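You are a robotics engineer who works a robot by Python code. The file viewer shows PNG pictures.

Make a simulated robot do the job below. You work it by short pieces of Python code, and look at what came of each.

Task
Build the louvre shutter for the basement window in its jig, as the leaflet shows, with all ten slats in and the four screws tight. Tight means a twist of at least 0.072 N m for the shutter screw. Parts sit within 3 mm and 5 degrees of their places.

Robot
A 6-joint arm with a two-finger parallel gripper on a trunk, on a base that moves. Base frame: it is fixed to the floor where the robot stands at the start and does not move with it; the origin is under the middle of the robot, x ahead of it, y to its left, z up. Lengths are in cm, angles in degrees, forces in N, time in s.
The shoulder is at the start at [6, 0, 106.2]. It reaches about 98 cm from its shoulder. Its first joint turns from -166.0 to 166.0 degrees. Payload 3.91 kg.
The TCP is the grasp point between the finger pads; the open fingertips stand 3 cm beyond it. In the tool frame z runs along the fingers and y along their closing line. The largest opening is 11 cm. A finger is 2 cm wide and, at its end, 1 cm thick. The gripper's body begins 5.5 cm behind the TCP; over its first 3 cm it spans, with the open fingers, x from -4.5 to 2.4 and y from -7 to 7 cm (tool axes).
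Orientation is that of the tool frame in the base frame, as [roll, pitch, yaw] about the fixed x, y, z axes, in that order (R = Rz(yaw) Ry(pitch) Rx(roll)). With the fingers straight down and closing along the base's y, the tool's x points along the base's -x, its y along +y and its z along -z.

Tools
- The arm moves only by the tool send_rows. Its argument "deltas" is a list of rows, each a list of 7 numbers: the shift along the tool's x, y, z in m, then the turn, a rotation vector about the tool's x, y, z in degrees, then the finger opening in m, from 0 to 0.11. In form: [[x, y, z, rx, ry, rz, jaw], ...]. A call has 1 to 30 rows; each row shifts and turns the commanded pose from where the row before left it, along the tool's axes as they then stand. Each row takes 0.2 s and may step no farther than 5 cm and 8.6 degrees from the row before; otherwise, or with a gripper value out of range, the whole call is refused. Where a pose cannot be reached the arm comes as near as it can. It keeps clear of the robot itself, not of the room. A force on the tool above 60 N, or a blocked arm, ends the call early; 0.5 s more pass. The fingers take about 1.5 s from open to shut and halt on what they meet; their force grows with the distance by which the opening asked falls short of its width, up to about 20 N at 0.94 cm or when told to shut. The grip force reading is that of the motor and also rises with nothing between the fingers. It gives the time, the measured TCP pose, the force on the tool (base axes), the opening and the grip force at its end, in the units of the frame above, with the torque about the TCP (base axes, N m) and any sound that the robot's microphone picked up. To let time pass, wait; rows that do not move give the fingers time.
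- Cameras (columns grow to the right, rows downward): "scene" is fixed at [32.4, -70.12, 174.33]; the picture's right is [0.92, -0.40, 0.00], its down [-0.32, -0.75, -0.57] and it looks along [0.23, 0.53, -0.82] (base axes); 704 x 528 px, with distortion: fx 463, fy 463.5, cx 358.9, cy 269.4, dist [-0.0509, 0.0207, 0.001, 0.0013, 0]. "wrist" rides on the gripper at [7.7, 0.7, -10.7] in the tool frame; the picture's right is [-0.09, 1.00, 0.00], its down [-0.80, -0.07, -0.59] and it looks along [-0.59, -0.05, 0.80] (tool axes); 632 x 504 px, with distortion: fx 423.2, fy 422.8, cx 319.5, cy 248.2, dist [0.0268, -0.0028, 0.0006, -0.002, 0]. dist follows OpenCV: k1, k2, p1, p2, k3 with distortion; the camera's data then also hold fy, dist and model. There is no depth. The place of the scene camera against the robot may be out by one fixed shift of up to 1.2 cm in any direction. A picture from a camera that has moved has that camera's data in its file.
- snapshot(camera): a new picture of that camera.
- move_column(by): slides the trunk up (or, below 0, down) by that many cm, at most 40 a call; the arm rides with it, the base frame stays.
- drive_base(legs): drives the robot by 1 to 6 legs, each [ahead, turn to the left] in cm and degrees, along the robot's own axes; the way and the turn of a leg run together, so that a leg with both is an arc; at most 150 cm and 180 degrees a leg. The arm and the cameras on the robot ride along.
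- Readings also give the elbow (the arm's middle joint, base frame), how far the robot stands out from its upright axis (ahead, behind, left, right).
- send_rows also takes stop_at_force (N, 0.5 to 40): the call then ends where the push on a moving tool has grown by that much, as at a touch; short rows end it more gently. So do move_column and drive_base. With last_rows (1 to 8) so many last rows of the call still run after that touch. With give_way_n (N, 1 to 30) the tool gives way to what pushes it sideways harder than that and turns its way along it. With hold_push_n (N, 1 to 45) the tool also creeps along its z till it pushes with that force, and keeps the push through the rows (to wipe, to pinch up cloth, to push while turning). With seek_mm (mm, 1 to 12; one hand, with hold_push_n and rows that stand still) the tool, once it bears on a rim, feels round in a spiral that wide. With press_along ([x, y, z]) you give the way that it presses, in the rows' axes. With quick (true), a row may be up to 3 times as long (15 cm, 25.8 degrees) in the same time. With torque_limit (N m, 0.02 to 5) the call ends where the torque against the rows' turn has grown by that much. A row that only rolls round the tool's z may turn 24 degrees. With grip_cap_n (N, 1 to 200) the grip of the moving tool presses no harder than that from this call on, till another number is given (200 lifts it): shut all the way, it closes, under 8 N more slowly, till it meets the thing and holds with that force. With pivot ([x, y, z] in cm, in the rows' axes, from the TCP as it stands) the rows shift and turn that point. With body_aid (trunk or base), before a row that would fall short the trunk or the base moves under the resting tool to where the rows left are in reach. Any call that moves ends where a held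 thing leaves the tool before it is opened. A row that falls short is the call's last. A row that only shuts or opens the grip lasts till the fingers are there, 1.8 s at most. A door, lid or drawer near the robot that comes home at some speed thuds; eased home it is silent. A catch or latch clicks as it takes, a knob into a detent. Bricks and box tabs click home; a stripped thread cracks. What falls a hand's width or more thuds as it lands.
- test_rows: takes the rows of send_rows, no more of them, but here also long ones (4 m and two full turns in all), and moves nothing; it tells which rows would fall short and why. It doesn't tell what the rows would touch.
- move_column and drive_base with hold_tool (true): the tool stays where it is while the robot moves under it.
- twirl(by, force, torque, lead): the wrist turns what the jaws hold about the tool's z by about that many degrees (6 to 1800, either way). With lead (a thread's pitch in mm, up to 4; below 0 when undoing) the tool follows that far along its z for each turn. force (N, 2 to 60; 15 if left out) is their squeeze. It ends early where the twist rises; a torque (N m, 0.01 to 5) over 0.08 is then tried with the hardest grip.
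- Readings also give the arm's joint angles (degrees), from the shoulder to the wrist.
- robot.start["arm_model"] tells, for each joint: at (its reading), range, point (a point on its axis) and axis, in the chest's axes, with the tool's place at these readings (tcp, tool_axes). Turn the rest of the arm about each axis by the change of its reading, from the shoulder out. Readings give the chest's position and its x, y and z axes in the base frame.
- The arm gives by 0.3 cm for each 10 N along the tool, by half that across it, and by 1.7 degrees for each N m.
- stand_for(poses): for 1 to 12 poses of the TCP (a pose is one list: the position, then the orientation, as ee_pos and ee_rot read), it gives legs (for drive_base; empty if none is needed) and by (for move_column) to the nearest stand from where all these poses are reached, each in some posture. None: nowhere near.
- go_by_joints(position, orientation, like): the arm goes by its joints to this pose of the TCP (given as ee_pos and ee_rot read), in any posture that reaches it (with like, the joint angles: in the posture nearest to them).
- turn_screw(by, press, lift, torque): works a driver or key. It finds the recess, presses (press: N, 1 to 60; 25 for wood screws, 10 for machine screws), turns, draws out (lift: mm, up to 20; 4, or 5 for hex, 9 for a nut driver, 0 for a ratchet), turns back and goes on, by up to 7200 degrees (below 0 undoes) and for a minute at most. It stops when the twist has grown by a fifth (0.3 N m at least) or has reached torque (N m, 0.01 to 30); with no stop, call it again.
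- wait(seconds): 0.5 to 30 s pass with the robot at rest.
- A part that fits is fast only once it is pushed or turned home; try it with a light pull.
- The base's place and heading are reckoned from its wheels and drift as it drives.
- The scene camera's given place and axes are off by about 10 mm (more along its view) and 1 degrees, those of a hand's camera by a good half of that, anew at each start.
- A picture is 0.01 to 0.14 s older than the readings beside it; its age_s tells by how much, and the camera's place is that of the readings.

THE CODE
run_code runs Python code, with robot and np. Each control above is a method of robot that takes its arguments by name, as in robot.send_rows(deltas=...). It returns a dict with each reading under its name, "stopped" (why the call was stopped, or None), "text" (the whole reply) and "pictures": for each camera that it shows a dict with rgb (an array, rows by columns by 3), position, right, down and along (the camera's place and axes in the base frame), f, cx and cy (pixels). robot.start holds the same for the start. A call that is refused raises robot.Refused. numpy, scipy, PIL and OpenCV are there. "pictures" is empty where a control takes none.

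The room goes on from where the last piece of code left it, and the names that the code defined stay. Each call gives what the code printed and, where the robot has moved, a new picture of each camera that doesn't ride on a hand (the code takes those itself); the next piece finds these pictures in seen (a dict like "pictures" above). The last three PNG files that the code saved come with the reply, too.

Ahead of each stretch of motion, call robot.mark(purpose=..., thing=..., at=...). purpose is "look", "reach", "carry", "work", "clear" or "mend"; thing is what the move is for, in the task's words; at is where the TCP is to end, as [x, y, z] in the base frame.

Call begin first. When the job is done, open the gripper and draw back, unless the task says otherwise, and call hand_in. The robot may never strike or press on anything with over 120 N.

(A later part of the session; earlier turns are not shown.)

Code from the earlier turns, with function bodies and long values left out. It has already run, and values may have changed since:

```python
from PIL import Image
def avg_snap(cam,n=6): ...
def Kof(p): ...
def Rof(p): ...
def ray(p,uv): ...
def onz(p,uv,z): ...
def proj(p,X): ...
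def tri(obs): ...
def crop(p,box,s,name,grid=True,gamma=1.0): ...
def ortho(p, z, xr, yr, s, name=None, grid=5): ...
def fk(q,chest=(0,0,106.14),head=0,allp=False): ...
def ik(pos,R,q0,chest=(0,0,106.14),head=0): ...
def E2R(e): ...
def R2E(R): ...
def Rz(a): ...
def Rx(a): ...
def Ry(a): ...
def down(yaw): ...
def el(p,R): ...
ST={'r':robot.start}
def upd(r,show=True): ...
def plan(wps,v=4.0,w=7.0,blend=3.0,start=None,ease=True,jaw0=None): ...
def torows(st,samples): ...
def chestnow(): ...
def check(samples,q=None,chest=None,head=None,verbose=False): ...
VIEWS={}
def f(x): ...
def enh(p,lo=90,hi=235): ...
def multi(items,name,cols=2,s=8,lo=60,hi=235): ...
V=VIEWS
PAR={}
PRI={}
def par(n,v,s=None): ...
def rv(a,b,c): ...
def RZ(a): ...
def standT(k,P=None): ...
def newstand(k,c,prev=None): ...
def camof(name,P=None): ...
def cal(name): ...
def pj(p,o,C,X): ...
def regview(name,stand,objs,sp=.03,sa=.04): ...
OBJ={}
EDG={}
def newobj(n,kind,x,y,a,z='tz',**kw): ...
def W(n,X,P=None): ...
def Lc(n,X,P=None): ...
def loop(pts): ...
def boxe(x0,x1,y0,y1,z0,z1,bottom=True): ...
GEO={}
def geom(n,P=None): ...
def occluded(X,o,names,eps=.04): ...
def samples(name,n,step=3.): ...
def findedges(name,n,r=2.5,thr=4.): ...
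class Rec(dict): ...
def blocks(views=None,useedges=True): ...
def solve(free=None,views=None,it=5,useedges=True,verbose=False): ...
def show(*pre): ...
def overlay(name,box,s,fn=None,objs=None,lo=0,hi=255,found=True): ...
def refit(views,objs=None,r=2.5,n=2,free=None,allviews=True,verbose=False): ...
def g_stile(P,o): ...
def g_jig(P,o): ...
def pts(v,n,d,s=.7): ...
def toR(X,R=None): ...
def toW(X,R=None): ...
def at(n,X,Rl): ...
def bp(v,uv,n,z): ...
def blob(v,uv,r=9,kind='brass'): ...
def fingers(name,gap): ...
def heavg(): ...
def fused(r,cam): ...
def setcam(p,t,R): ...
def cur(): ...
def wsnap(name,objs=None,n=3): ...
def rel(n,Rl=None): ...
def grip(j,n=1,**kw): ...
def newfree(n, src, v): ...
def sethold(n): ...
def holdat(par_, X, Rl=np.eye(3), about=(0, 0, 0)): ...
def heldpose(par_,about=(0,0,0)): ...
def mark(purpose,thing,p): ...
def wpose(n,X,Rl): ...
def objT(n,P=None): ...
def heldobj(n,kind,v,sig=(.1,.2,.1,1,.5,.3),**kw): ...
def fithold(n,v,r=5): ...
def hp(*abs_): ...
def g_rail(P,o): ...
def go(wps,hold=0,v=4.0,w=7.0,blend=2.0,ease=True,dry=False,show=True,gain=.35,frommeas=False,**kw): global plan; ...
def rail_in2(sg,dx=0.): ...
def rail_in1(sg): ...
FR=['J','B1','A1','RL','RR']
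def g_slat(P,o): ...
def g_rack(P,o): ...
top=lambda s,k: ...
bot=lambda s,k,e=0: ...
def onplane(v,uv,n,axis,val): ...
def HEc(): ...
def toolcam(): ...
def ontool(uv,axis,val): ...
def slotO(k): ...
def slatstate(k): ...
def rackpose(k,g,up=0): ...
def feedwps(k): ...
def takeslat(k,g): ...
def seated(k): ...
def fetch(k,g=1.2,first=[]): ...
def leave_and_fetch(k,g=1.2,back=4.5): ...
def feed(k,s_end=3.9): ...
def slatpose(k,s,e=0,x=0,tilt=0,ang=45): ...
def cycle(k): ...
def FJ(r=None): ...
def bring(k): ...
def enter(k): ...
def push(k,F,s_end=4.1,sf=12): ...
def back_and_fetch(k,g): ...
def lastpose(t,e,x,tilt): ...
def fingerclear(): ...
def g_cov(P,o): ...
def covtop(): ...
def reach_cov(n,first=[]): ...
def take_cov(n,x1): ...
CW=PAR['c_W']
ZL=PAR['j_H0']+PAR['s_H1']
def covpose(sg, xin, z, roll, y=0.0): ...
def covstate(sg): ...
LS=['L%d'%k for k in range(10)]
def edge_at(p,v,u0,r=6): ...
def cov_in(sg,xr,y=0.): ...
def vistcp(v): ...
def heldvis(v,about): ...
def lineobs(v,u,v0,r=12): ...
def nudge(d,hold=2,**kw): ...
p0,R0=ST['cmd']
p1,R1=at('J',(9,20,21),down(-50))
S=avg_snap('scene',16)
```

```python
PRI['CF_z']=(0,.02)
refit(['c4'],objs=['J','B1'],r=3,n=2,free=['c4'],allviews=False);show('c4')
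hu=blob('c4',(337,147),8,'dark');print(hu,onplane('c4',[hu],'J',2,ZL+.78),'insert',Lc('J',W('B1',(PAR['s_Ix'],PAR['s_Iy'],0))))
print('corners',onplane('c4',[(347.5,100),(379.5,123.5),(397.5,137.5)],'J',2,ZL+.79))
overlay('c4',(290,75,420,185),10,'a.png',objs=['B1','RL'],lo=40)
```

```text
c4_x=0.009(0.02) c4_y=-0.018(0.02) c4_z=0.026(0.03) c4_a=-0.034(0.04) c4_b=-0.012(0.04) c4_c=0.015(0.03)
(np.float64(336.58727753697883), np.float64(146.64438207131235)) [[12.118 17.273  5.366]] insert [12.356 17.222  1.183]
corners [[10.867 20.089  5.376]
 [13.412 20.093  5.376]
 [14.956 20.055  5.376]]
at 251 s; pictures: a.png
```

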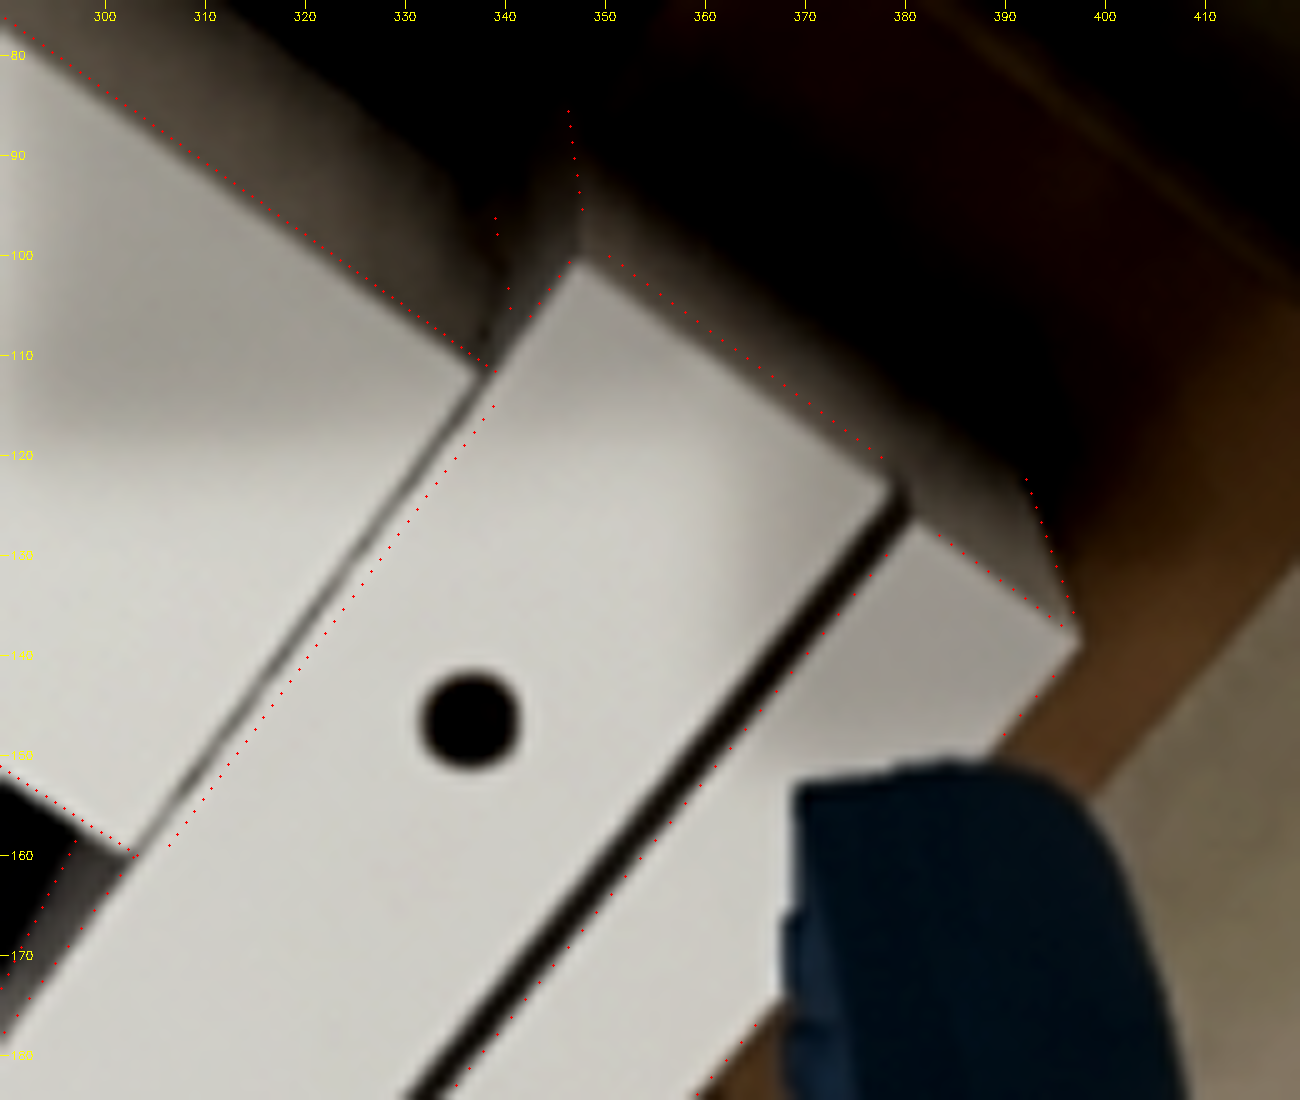

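```python
PAR['RL_x']=-.08;PAR['CF_x']=12.14
for k in list(EDG):
    if k[0]=='c4': EDG.pop(k)
x2=reach_cov('C2',[(*at('C2',(0,-6,10),down(0)),3.3,4.3)]);overlay('gC2',(0,0,632,330),2,'a.png')
```

```text
t 254.2 pos [40.996 56.079 86.4  ] err [-0.092  0.111  0.09 ] [-0.011 -0.116 -0.325] F [0.3, -0.1, -0.3] T [0.02, 0.04, 0.02] gap 3.36 0.1  mean force: [-0.06, -0.15, -0.39]
gC2_x=-0.004(0.04) gC2_y=0.022(0.01) gC2_z=0.029(0.03) gC2_a=0.002(0.04) gC2_b=-0.001(0.04) gC2_c=0.010(0.03)
C2_x=2.993(0.02) C2_y=52.014(0.00) C2_a=-0.042(0.02)
  tcp in strip [-0.07   0.148  3.41 ] (array([-0.07 ,  0.124,  3.38 ]), array([-0.032, -0.113, -0.312])) overlap 0.33
at 254 s; pictures: scene, a.png
```

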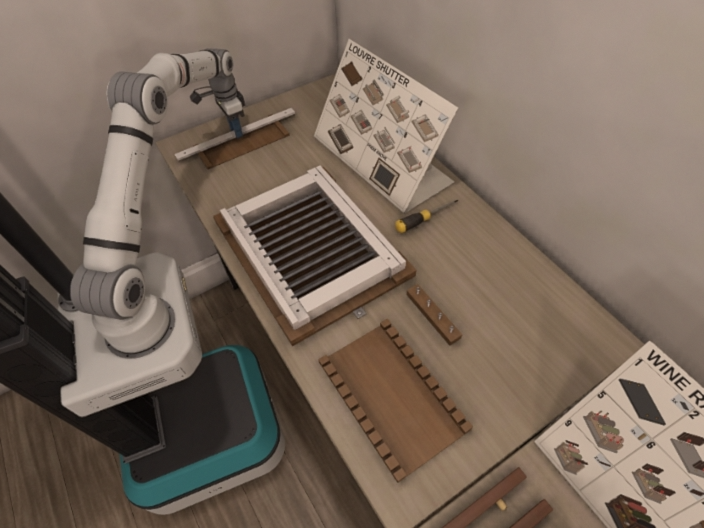

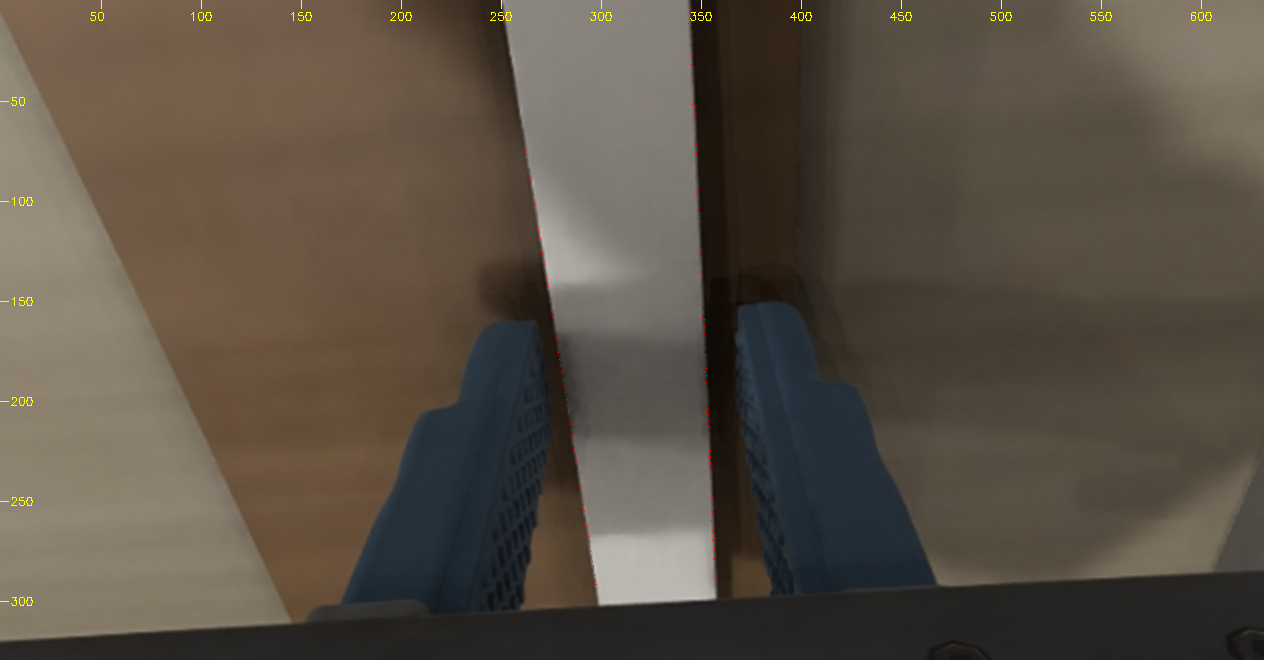

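```python
nudge([0,-.1,-.13],hold=0)
r1=rel('C2',down(0));grip(0);r2=rel('C2',down(0));print(r1,r2)
ST['hold']=(np.array([(x2[0]+r1[0][0]+r2[0][0])/3,0,(x2[2]-.13+r1[0][2]+r2[0][2])/3]),Ry((r1[1][1]+r2[1][1])/2)@down(0));print(ST['hold'][0])
mark('carry','cover strip',covpose(-1,11.05,0,0)[0])
p0,R0=ST['cmd']
wps=[(p0+[0,0,7.5],R0,0,2.5),(*holdat('J',(-4,26,10),Rz(-50)),0,4),(*covpose(-1,11.3,4,12,-.03),0,4),(*covpose(-1,11.35,1.6,12,-.03),0,1.5)]
s=go(wps,dry=True);t,R=ST['hold']
print(np.array([np.r_[toW(P+Rr@R.T@(np.array([20,0,0])-t)),toW(P+Rr@R.T@(np.array([-20,0,0])-t))] for P,Rr,j in s]).round(1)[::2])
```

```text
t 254.9 pos [40.973 55.887 86.268] err [-0.078 -0.049  0.033] [ 0.03  -0.055 -0.142] F [0.1, 0.1, -0.4] T [-0.01, 0.0, 0.04] gap 3.36 0.0 
pos [41.07, 55.85, 86.35] rot [-180.0, 0.1, -169.6] F [0.1, 0.4, 0.3] T [-0.01, 0.07, 0.0] gap 2.46 gf 19.8 stop None
   > mean force: [0.08, 0.23, -0.14]
   > joints allow a turn about the tool's z of: [120.0, -210.0]
(array([-0.127, -0.061,  3.248]), array([ 0.001, -0.127, -0.323])) (array([-0.048, -0.04 ,  3.299]), array([-0.   , -0.115,  0.173]))
[-0.082  0.     3.275]
rows 21 ik worst 0.00 qmin [-56.   5.   0.  63.  -2.  56.  46.] qmax [ -5.  49.   0. 128.   0.  71.  85.] maxstep [6. 5. 0. 8. 1. 3. 5.]
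every row is in reach
[[ 61.   59.4  83.6  21.6  52.5  83.6]
 [ 61.   59.4  87.8  21.6  52.5  87.8]
 [ 60.9  53.9  90.6  21.   51.3  90.7]
 [ 60.1  41.9  91.1  20.7  48.7  91.1]
 [ 58.1  29.9  91.5  21.4  45.9  91.5]
 [ 55.   18.5  91.9  23.1  42.6  91.9]
 [ 51.2   7.7  91.5  25.   37.9  92. ]
 [ 46.8  -2.5  91.   27.2  32.4  91.8]
 [ 42.1 -11.8  90.8  29.8  26.2  91.3]
 [ 38.8 -17.5  89.8  31.6  21.8  89.8]
 [ 38.7 -17.7  88.5  31.6  21.7  88.5]]
at 256 s; pictures: scene
```

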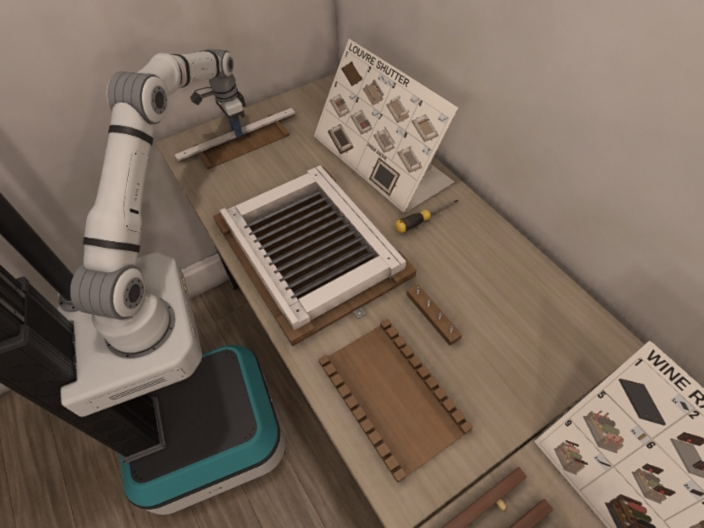

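```python
go(wps,hold=1,gain=.5);covstate(-1)
wsnap('c5',FR+LS);heldobj('Ch5','cov','c5',sig=(.01,.1,.2,1,.5,.5));fithold('Ch5','c5',5)
refit(['c5'],objs=FR,r=3,n=2,free=['c5'],allviews=False);show('c5');print(heldvis('c5',(0,0,0)),heldvis('c5',(0,CW,0)))
overlay('c5',(0,0,632,330),2,'a.png',objs=FR+['Ch5'])
```

```text
t 260.3 pos [35.827  2.024 91.602] err [ 0.164 -0.162 -0.044] [0.08  0.196 0.232] F [-0.2, -0.4, 0.3] T [-0.04, 0.0, 0.01] gap 2.43 20.1 
  inner edge ends [array([-11.16, -17.41,   1.52]), array([-11.3 ,  16.99,   1.59])]
Ch5_x=-0.000(0.01) Ch5_y=-0.007(0.05) Ch5_z=0.007(0.10) Ch5_rx=-0.031(0.86) Ch5_ry=-0.006(0.49) Ch5_a=-0.037(0.11)
c5_x=0.086(0.01) c5_y=-0.017(0.01) c5_z=0.032(0.02) c5_a=-0.045(0.04) c5_b=0.111(0.04) c5_c=-0.039(0.03)
[-12.417  -0.251   6.45 ] [-11.179  -0.246   6.18 ]
at 260 s; pictures: scene, a.png
```

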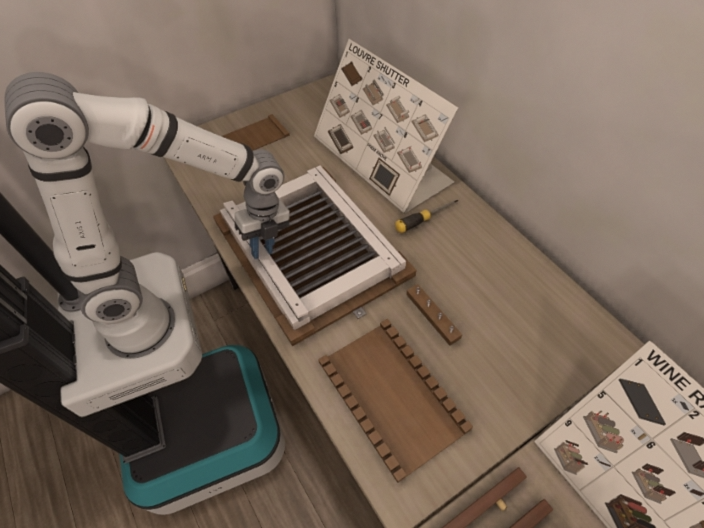

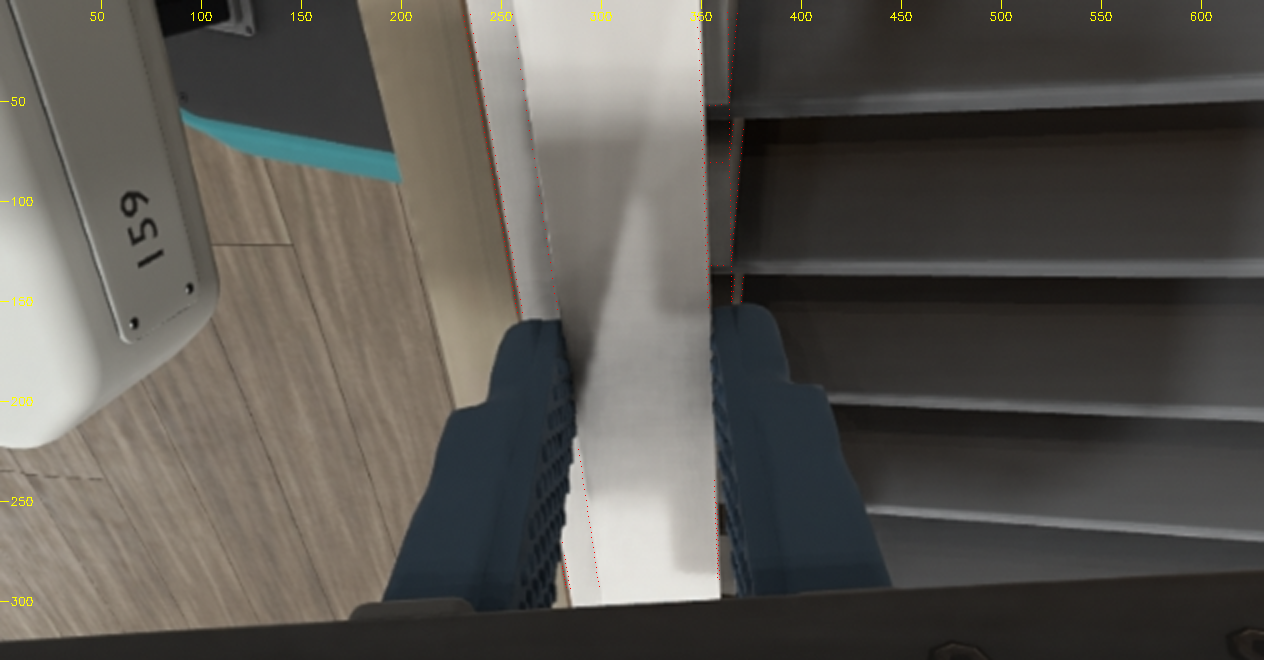

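```python
def slatys(v,l): return np.array([onplane(v,[(u,lineobs(v,u,v0))],'J',2,ZL-.15)[0][1] for u,v0 in l])
y5=slatys('c5',[(450,56),(450,137),(450,204)]);print(y5)
cov_in(-1,11.02,y=.03)
wsnap('c6',FR+LS);heldobj('Ch6','cov','c6');OBJ['Ch6']['nofit']=True
overlay('c6',(0,0,632,330),2,'a.png',objs=FR+['Ch6'])
```

```text
[ 3.366  0.609 -2.152]
t 262.9 pos [35.409  2.211 90.404] err [0.081 0.025 0.05 ] [0.095 0.267 0.026] F [0.4, 3.8, 2.6] T [0.07, 0.07, 0.0] gap 2.43 19.7  mean force: [0.21, 2.31, 2.75]
  inner edge ends [array([-10.89, -17.15,   0.5 ]), array([-10.91,  17.25,   0.59])]
  F x 0.6 a -0.4 n 3.5 | T x 0.08 a 0.04 n 0.04
at 263 s; pictures: scene, a.png
```

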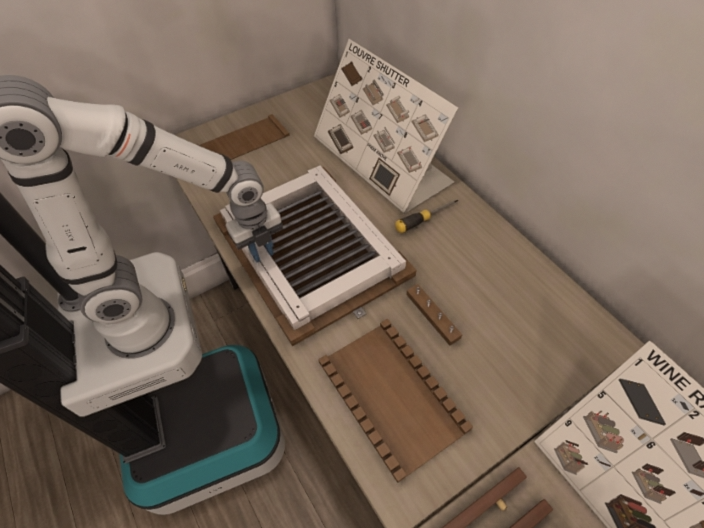

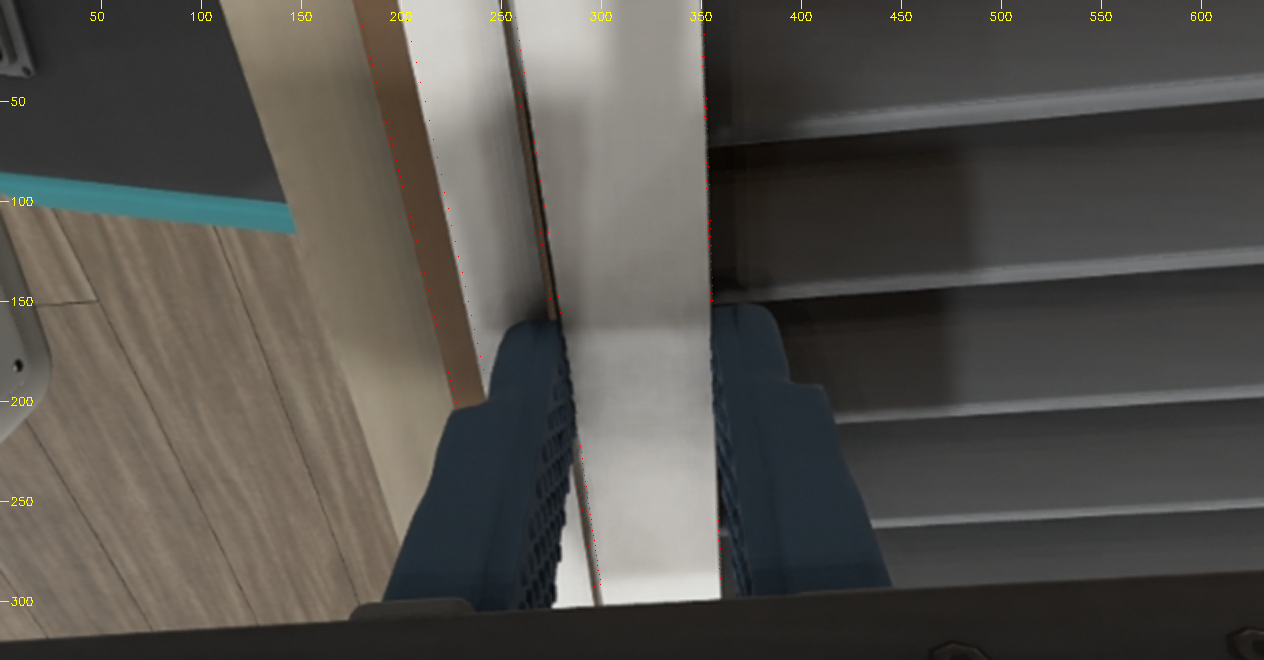

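```python
y6=slatys('c6',[(450,66),(450,144),(450,208)]);print(y6,y6-y5,'held',heldvis('c6',(0,0,0)),'true y',heldvis('c6',(0,0,0))[1]-(y6-y5).mean())
for v in (20,60,120):
    uo=edge_at(V['c6'],v,201+v*.2,5);print(v,uo,onplane('c6',[(uo[0],v)],'J',2,ZL+.795)[0])
print(heldvis('c6',(0,CW,0)))
```

```text
[ 3.489  0.742 -2.001] [0.123 0.133 0.151] held [-12.167   0.049   5.136] true y -0.08696163476684116
20 (np.float64(202.9884708737864), np.float64(102.42857142857143)) [-15.106   5.489   5.381]
60 (np.float64(211.69502074688796), np.float64(92.38095238095242)) [-15.113   4.427   5.381]
120 (np.float64(225.0433962264151), np.float64(79.47619047619047)) [-15.114   2.594   5.381]
[-10.9     0.049   5.13 ]
at 263 s; pictures: none, as the robot has not moved
```

```python
nudge([-.24,.07,.1]);covstate(-1);FJ()
wsnap('c7',FR+LS);heldobj('Ch7','cov','c7');OBJ['Ch7']['nofit']=True
y7=slatys('c7',[(450,66),(450,144),(450,208)]);print('true y',heldvis('c7',(0,0,0))[1]-(y7-y5).mean())
uo=edge_at(V['c7'],60,217,7);d=onplane('c7',[(uo[0],60)],'J',2,ZL+.795)[0][0]+15.04;print(uo,'true inner edge x',heldvis('c7',(0,CW,0))[0]-d)
crop(V['c7'],(150,0,500,310),3,'a.png')
```

```text
t 263.7 pos [35.146  2.166 90.369] err [ 0.041 -0.054 -0.1  ] [-0.003  0.209  0.013] F [1.7, -0.9, 1.4] T [0.08, -0.01, -0.01] gap 2.43 19.9  mean force: [1.76, -0.45, 1.03]
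  inner edge ends [array([-11.16, -17.15,   0.49]), array([-11.18,  17.25,   0.53])]
  F x 1.7 a -1.3 n 0.2 | T x 0.08 a -0.01 n -0.02
true y -0.10706489998376723
(np.float64(220.21905940594058), np.float64(95.14285714285711)) true inner edge x -11.092294464727386
at 264 s; pictures: scene, a.png
```

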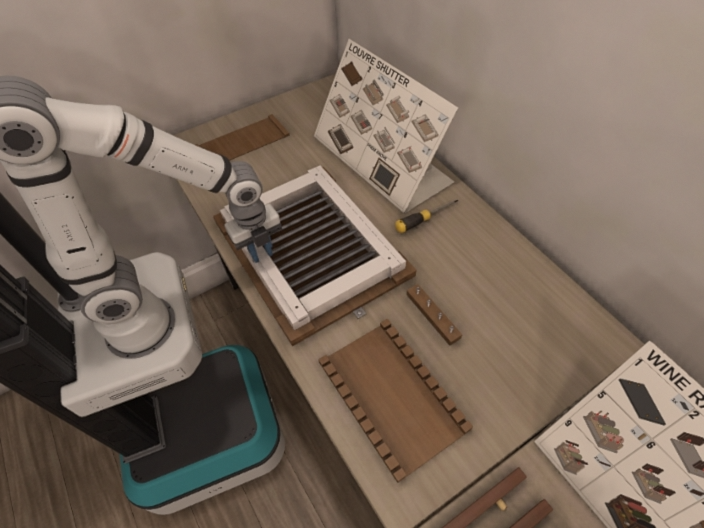

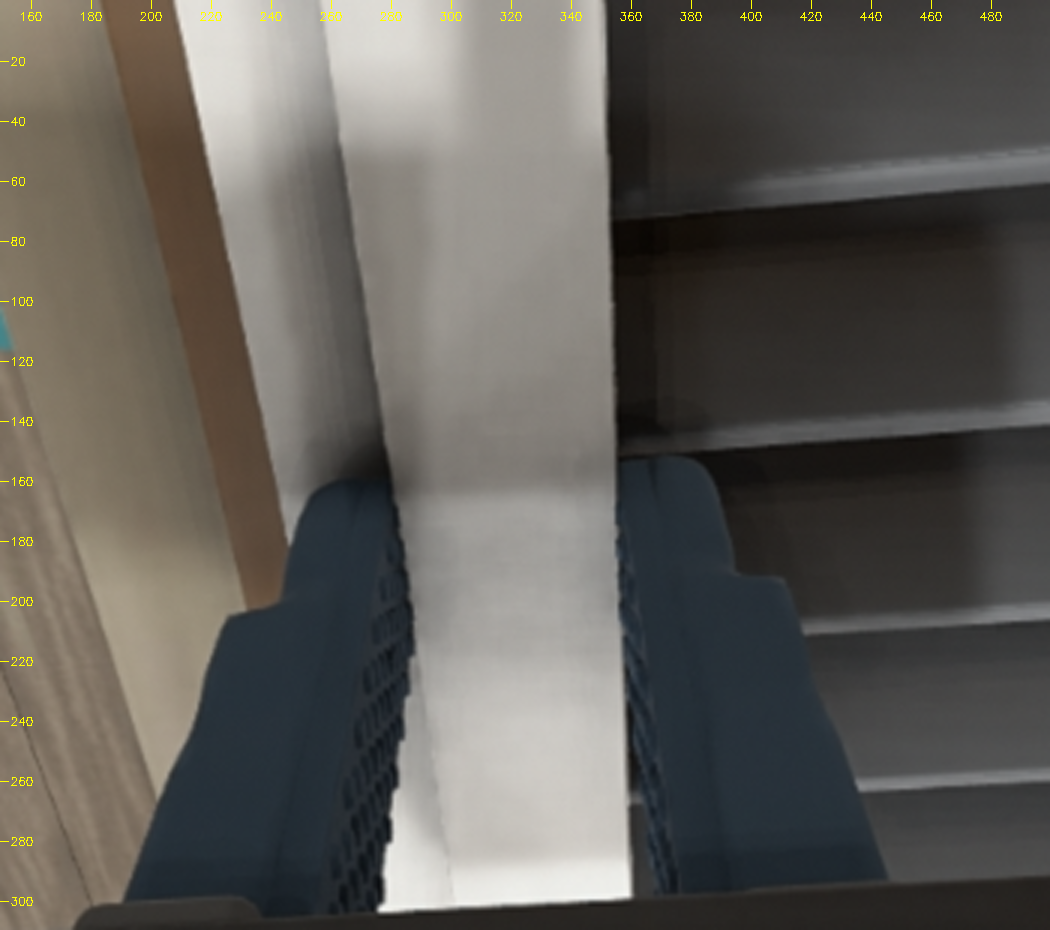

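```python
p0,R0=ST['cmd'];p1,R1=at('J',(0,-13,21),down(-90))
mark('clear','cover strip',p1)
grip(3.3)
go([(p0+[0,0,4],R0,3.3,2.5),(p1,R1,1.8)],hold=1)
newobj('CN','cov',-12.34,-.04,-90,z=lambda P:P['j_H0']+P['s_H1']+P['CN_z'],parent='J');par('CN_z',0,.02)
FR2=FR+['CF','CN']
wsnap('h0',FR2+LS,6);overlay('h0',(0,0,632,330),2,'a.png',objs=FR2)
S=avg_snap('scene',16);S['scene']=True;VIEWS['S6']=S;regview('S6',0,FR2);crop(S,(210,155,470,350),5,'c.png',gamma=.9)
```

```text
pos [35.14, 2.24, 90.39] rot [-179.7, 0.1, 100.3] F [0.4, 0.6, 0.0] T [0.01, 0.02, 0.02] gap 3.34 gf 0.2 stop None
   > mean force: [0.48, 0.06, 0.94]
   > joints allow a turn about the tool's z of: [90.0, -250.0]
t 266.7 pos [ 49.68   -8.532 102.623] err [-0.022  0.008 -0.37 ] [0.416 0.119 0.073] F [-0.2, -1.1, 0.4] T [-0.01, 0.01, 0.05] gap 1.8 0.0
at 267 s; pictures: scene, a.png, c.png
```

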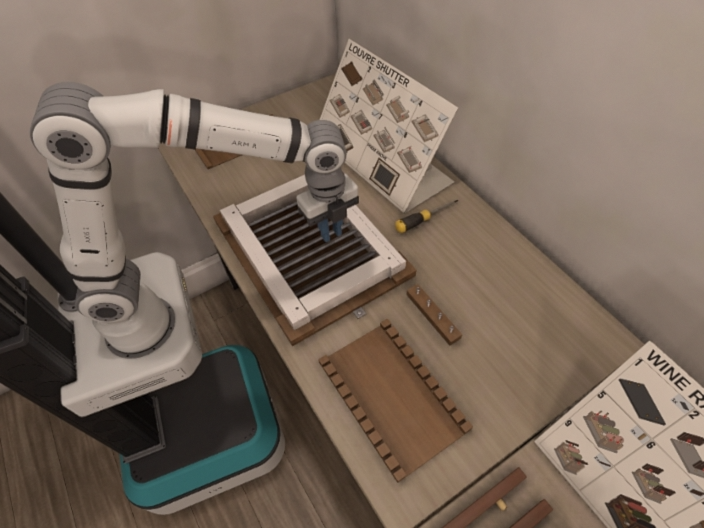

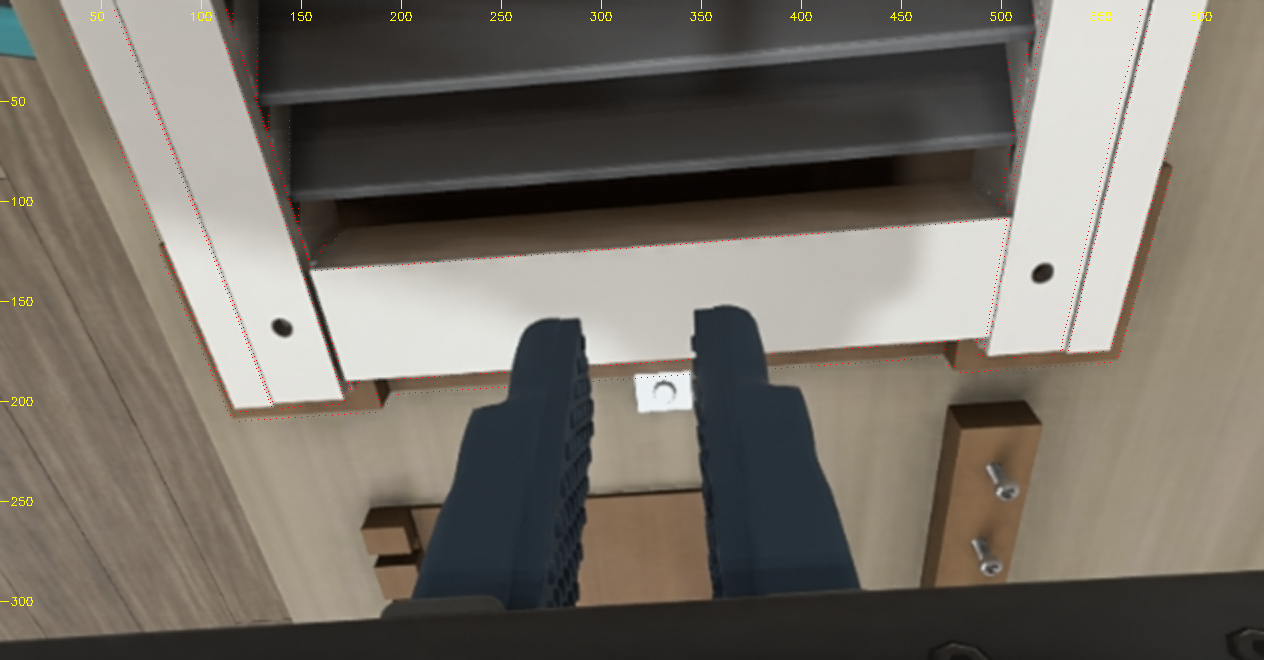

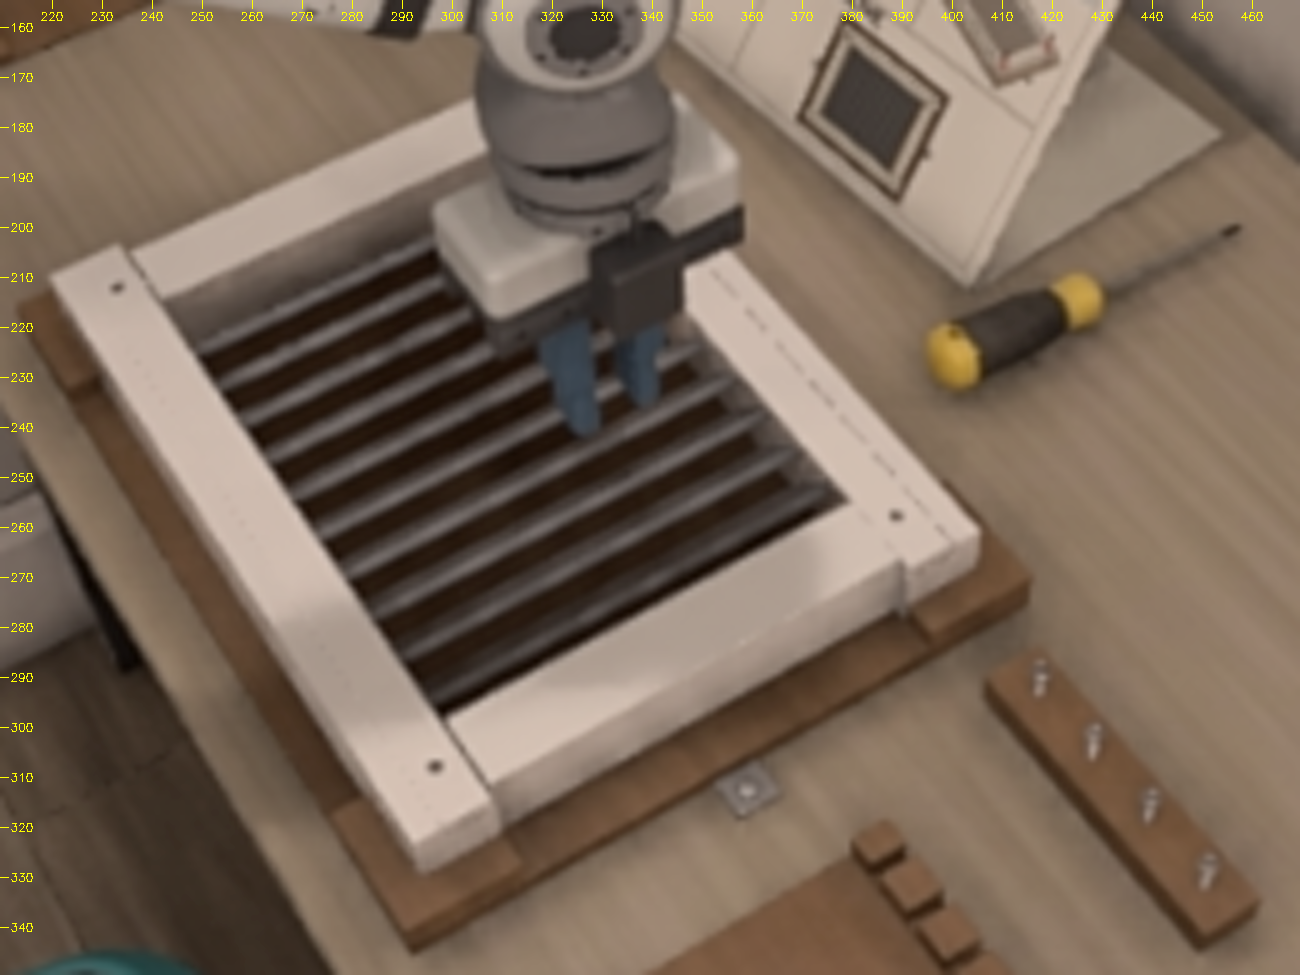

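```python
PAR['RL_x']=.072
for n,s in (('RL2','RL'),('RR2','RR')):
    OBJ[n]=dict(OBJ[s]);par(n+'_x',.08,.1);par(n+'_y',PAR[s+'_y'],.03);par(n+'_a',0,.1)
FR2=['J','B1','A1','RL2','RR2','CF','CN'];V['h0']['objs']=FR2+LS;V['S6']['objs']=FR2
PAR['CF_x']=12.27;PRI['c_H']=(.78,.02)
refit(['h0'],objs=['J','B1','A1'],r=4,n=2,free=['h0'],allviews=False);show('h0')
for k in list(EDG):
    if k[0]=='h0' and k[1] in('B1','A1'): EDG.pop(k)
def g_lip(P,o):
    L,Wd,H2=P['s_L'],P['s_W'],P['s_H2']
    return [((Wd,-L,H2),(Wd,L,H2)),((P['s_R']+.2,L,H2),(Wd,L,H2)),((P['s_R']+.2,-L,H2),(Wd,-L,H2))],g_stile(P,o)[1]
GEO['lip']=g_lip
OBJ['B2']=dict(OBJ['B1'],kind='lip');OBJ['A2']=dict(OBJ['A1'],kind='lip')
for n,s in (('B2','B1'),('A2','A1')):
    for c,sg in zip('xya',(.015,.03,.03)): par(n+'_'+c,PAR[s+'_'+c],sg)
FR2=['J','B2','A2','RL2','RR2','CF','CN'];V['h0']['objs']=FR2+LS;V['S6']['objs']=FR2
refit(['h0'],objs=['J','B2','A2','RR2'],r=2.5,n=2,free=['h0','B2','A2','RR2'],allviews=False,verbose=True);show('h0','B2','A2','RR2')
for nm,uv in (('NR',(141,163)),('FR',(521,136))):
    b=blob('h0',uv,9,'dark');print(nm,b,onplane('h0',[b],'J',2,ZL+.78))
print('inserts',[Lc('J',W(n,(PAR['s_Ix'],s*PAR['s_Iy'],0))).round(2) for n in('B2','A2') for s in (1,-1)])
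a=overlay('h0',(100,120,200,220),8,objs=['J','A2','RR2'],lo=30);b=overlay('h0',(470,95,570,195),8,objs=['J','B2','RR2'],lo=30);Image.fromarray(np.hstack([a,b])).save('a.png')
multi([(V['h0'],(470,220,530,300)),(V['a3'],(410,0,470,60)),(V['a3'],(410,70,470,130)),(V['k0'],(295,240,375,300))],'b.png',s=11,lo=20,hi=230)
```

```text
h0_x=0.026(0.02) h0_y=-0.035(0.02) h0_z=0.117(0.01) h0_a=-0.038(0.03) h0_b=0.076(0.03) h0_c=0.037(0.02)
E h0 J n159 0.57; E h0 B2 n77 0.13; E h0 A2 n95 0.12; E h0 RR2 n235 0.65
h0_x=0.004(0.02) h0_y=-0.064(0.02) h0_z=0.049(0.01) h0_a=-0.045(0.03) h0_b=0.027(0.03) h0_c=0.049(0.02)
B2_x=11.021(0.01) B2_y=-0.031(0.01) B2_a=0.017(0.03)
A2_x=-11.016(0.01) A2_y=-0.036(0.01) A2_a=179.965(0.03)
RR2_x=0.059(0.01) RR2_y=-17.275(0.01) RR2_a=0.013(0.05)
NR (np.float64(140.62839786247227), np.float64(163.47917422867513)) [[-12.362 -17.146   5.366]]
FR (np.float64(520.834258165476), np.float64(136.1936611583577)) [[ 12.278 -17.144   5.366]]
inserts [array([12.35, 17.18,  1.18]), array([ 12.36, -17.24,   1.18]), array([-12.36, -17.24,   1.19]), array([-12.34,  17.17,   1.19])]
at 267 s; pictures: a.png, b.png
```

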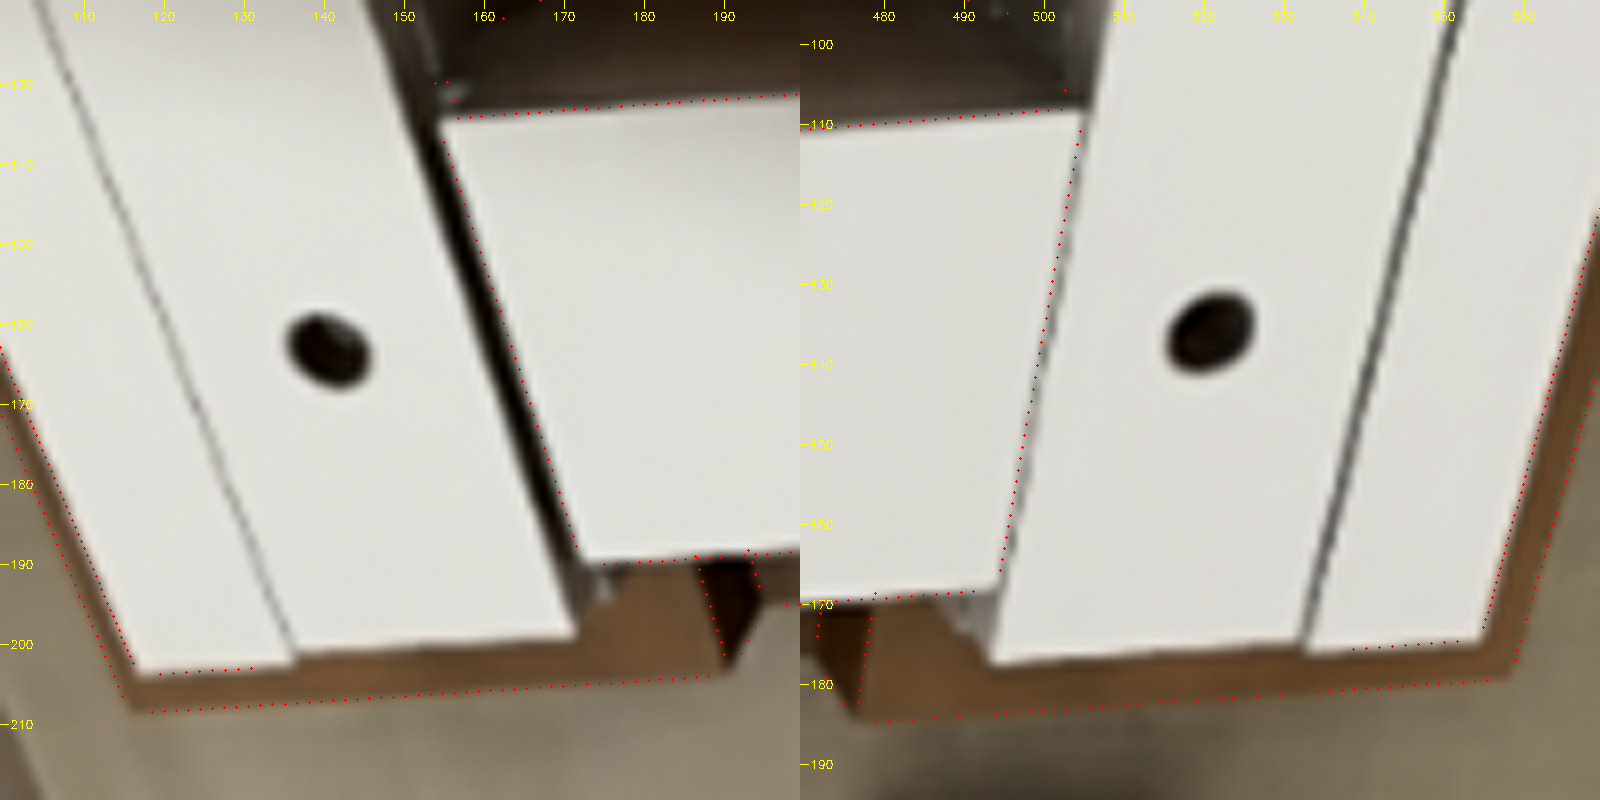

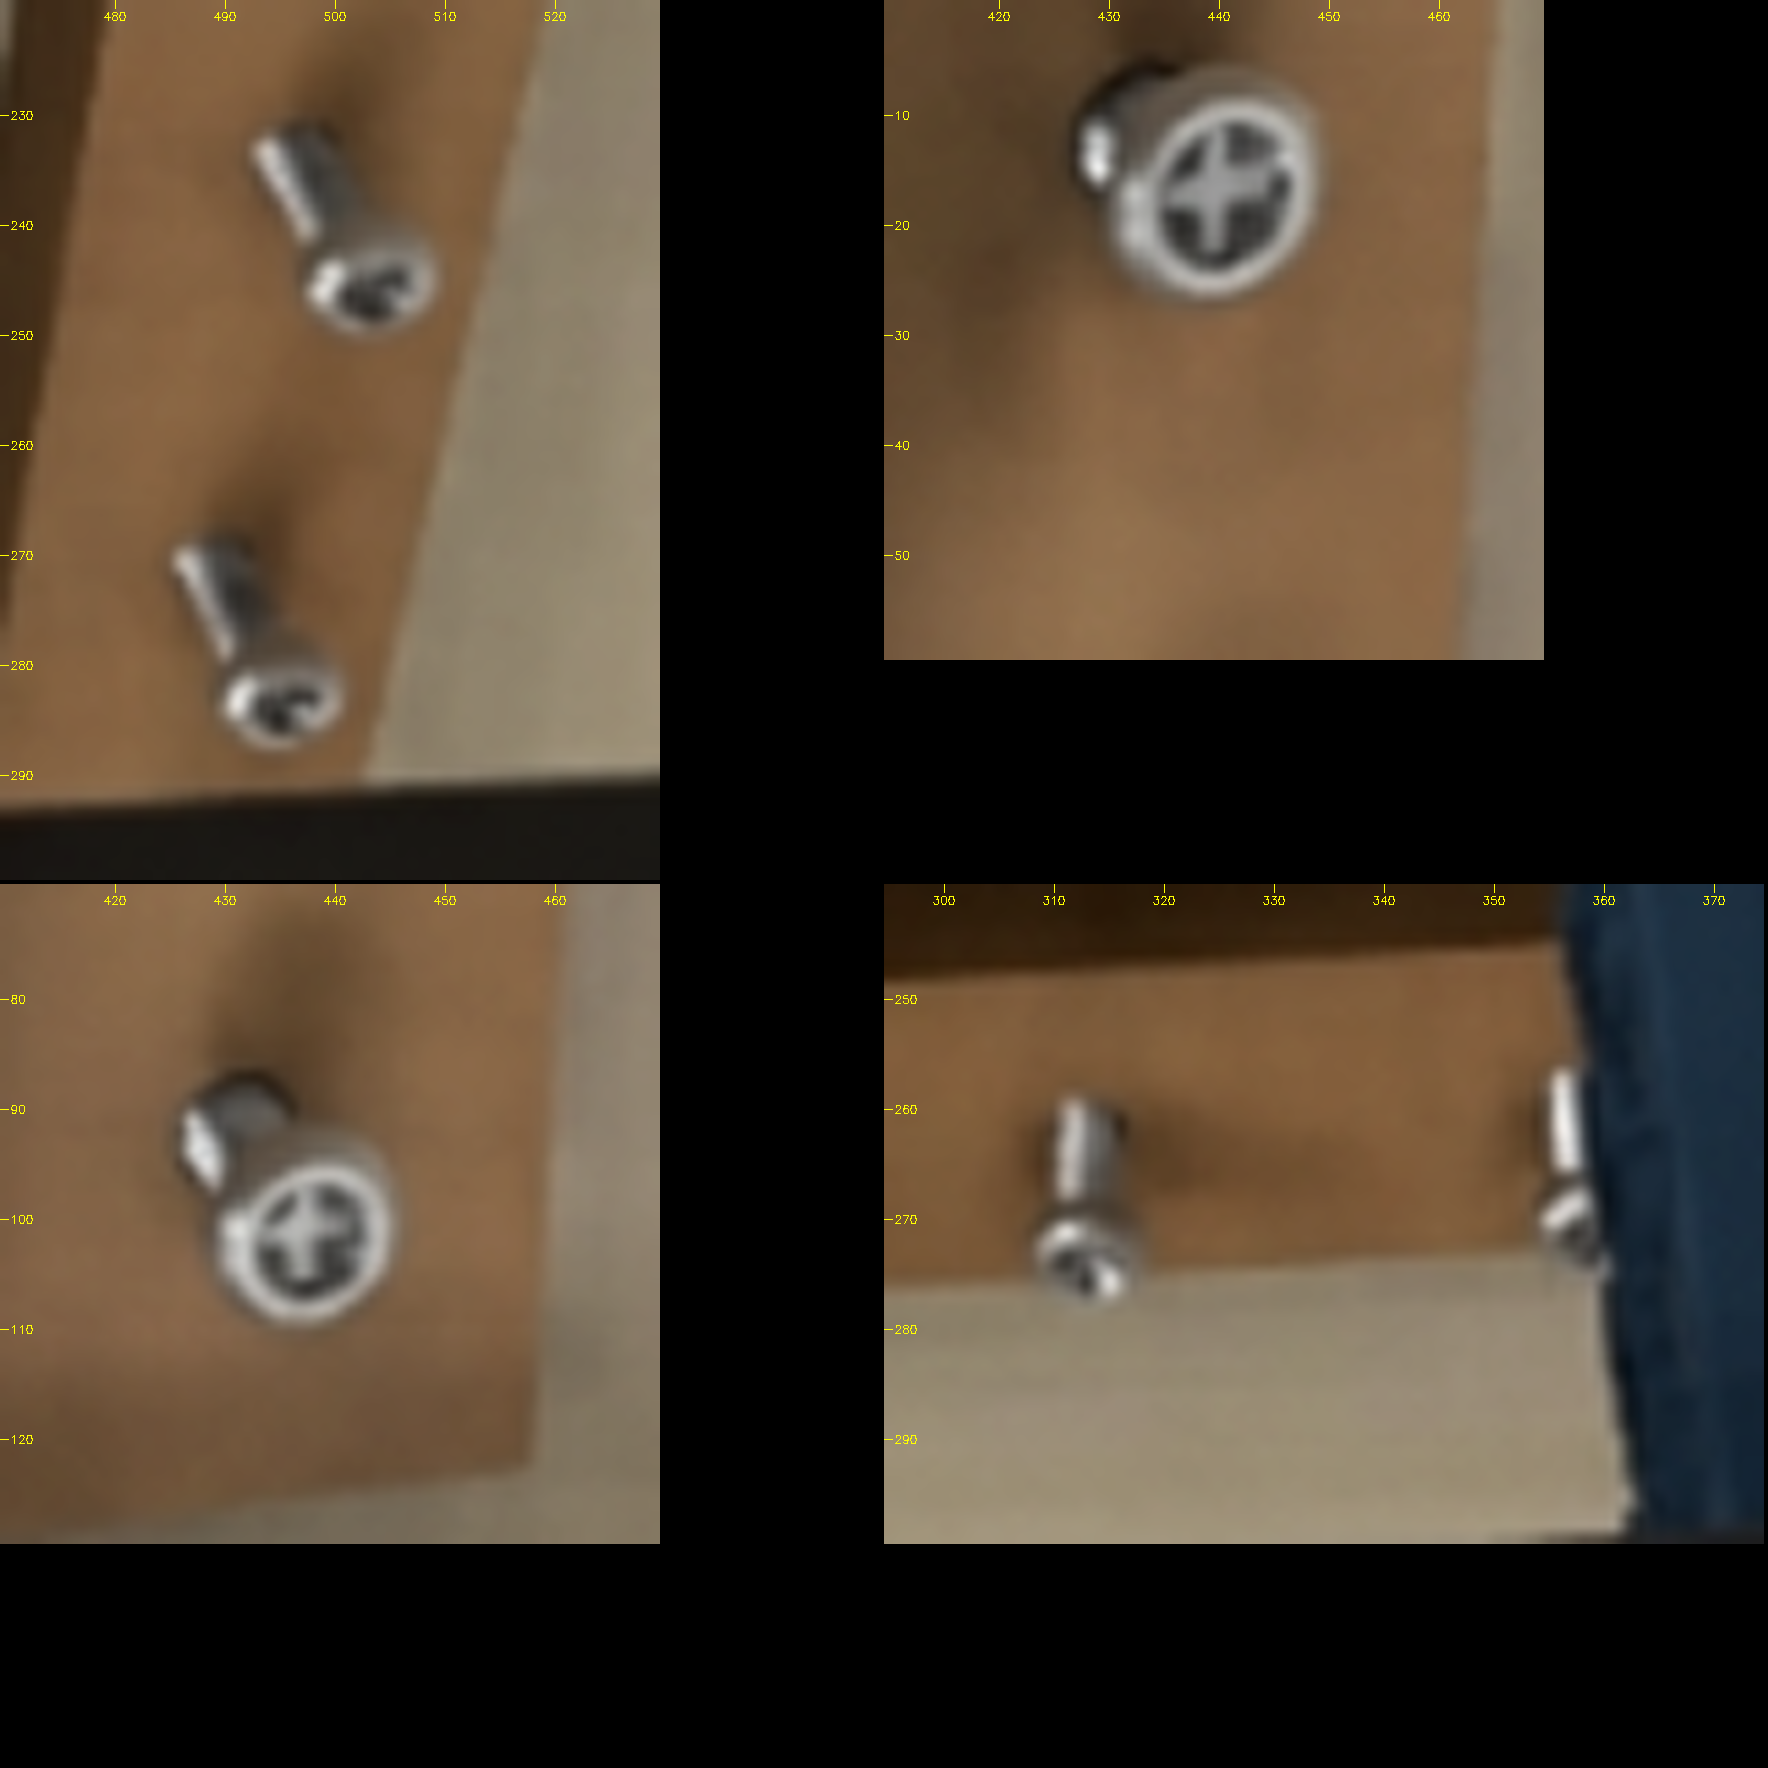

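```python
def triJ(obs):
    X,r=tri([(cal(v),uv) for v,uv in obs]);return Lc('J',X).round(2),np.round(r,2)
print('s1 head',triJ([('h0',(495.6,283.7)),('k0',(313,274.5))]),'base',triJ([('h0',(489,271)),('k0',(313.5,261.5))]))
X,_=triJ([('h0',(495.6,283.7)),('k0',(313,274.5))]);zh=X[2]
print('heads',onplane('h0',[(503.8,245.8),(495.6,283.7)],'J',2,zh),onplane('a3',[(440.5,17.5),(438,102)],'J',2,zh))
print('head dia',np.ptp(onplane('a3',[(430.5,102),(445.7,102)],'J',2,zh-.1),axis=0),'shank',np.ptp(onplane('h0',[(486.3,273),(493,271.5)],'J',2,2),axis=0),np.ptp(onplane('a3',[(426,92),(436.5,91)],'J',2,1.8),axis=0))
print('hole dia',np.ptp(onplane('c4',[(331.5,146.6),(341.6,146.6)],'J',2,ZL+.78),axis=0))
multi([(V['b6'],(405,65,632,150)),(V['c1'],(435,180,632,280))],'a.png',cols=1,s=7,lo=10,hi=230)
multi([(V['st1'],(550,20,632,240)),(V['st0'],(560,200,632,300))],'b.png',cols=2,s=6,lo=10,hi=230)
```

```text
s1 head (array([ 13.48, -30.97,   3.79]), array([0., 0.])) base (array([ 13.44, -30.96,   2.06]), array([0.02, 0.02]))
heads [[ 13.466 -26.957   3.79 ]
 [ 13.472 -30.964   3.79 ]] [[ 13.539 -34.972   3.79 ]
 [ 13.542 -38.963   3.79 ]]
head dia [0.803 0.113 0.   ] shank [0.563 0.133 0.   ] [0.591 0.027 0.   ]
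hole dia [0.541 0.384 0.   ]
at 267 s; pictures: a.png, b.png
```

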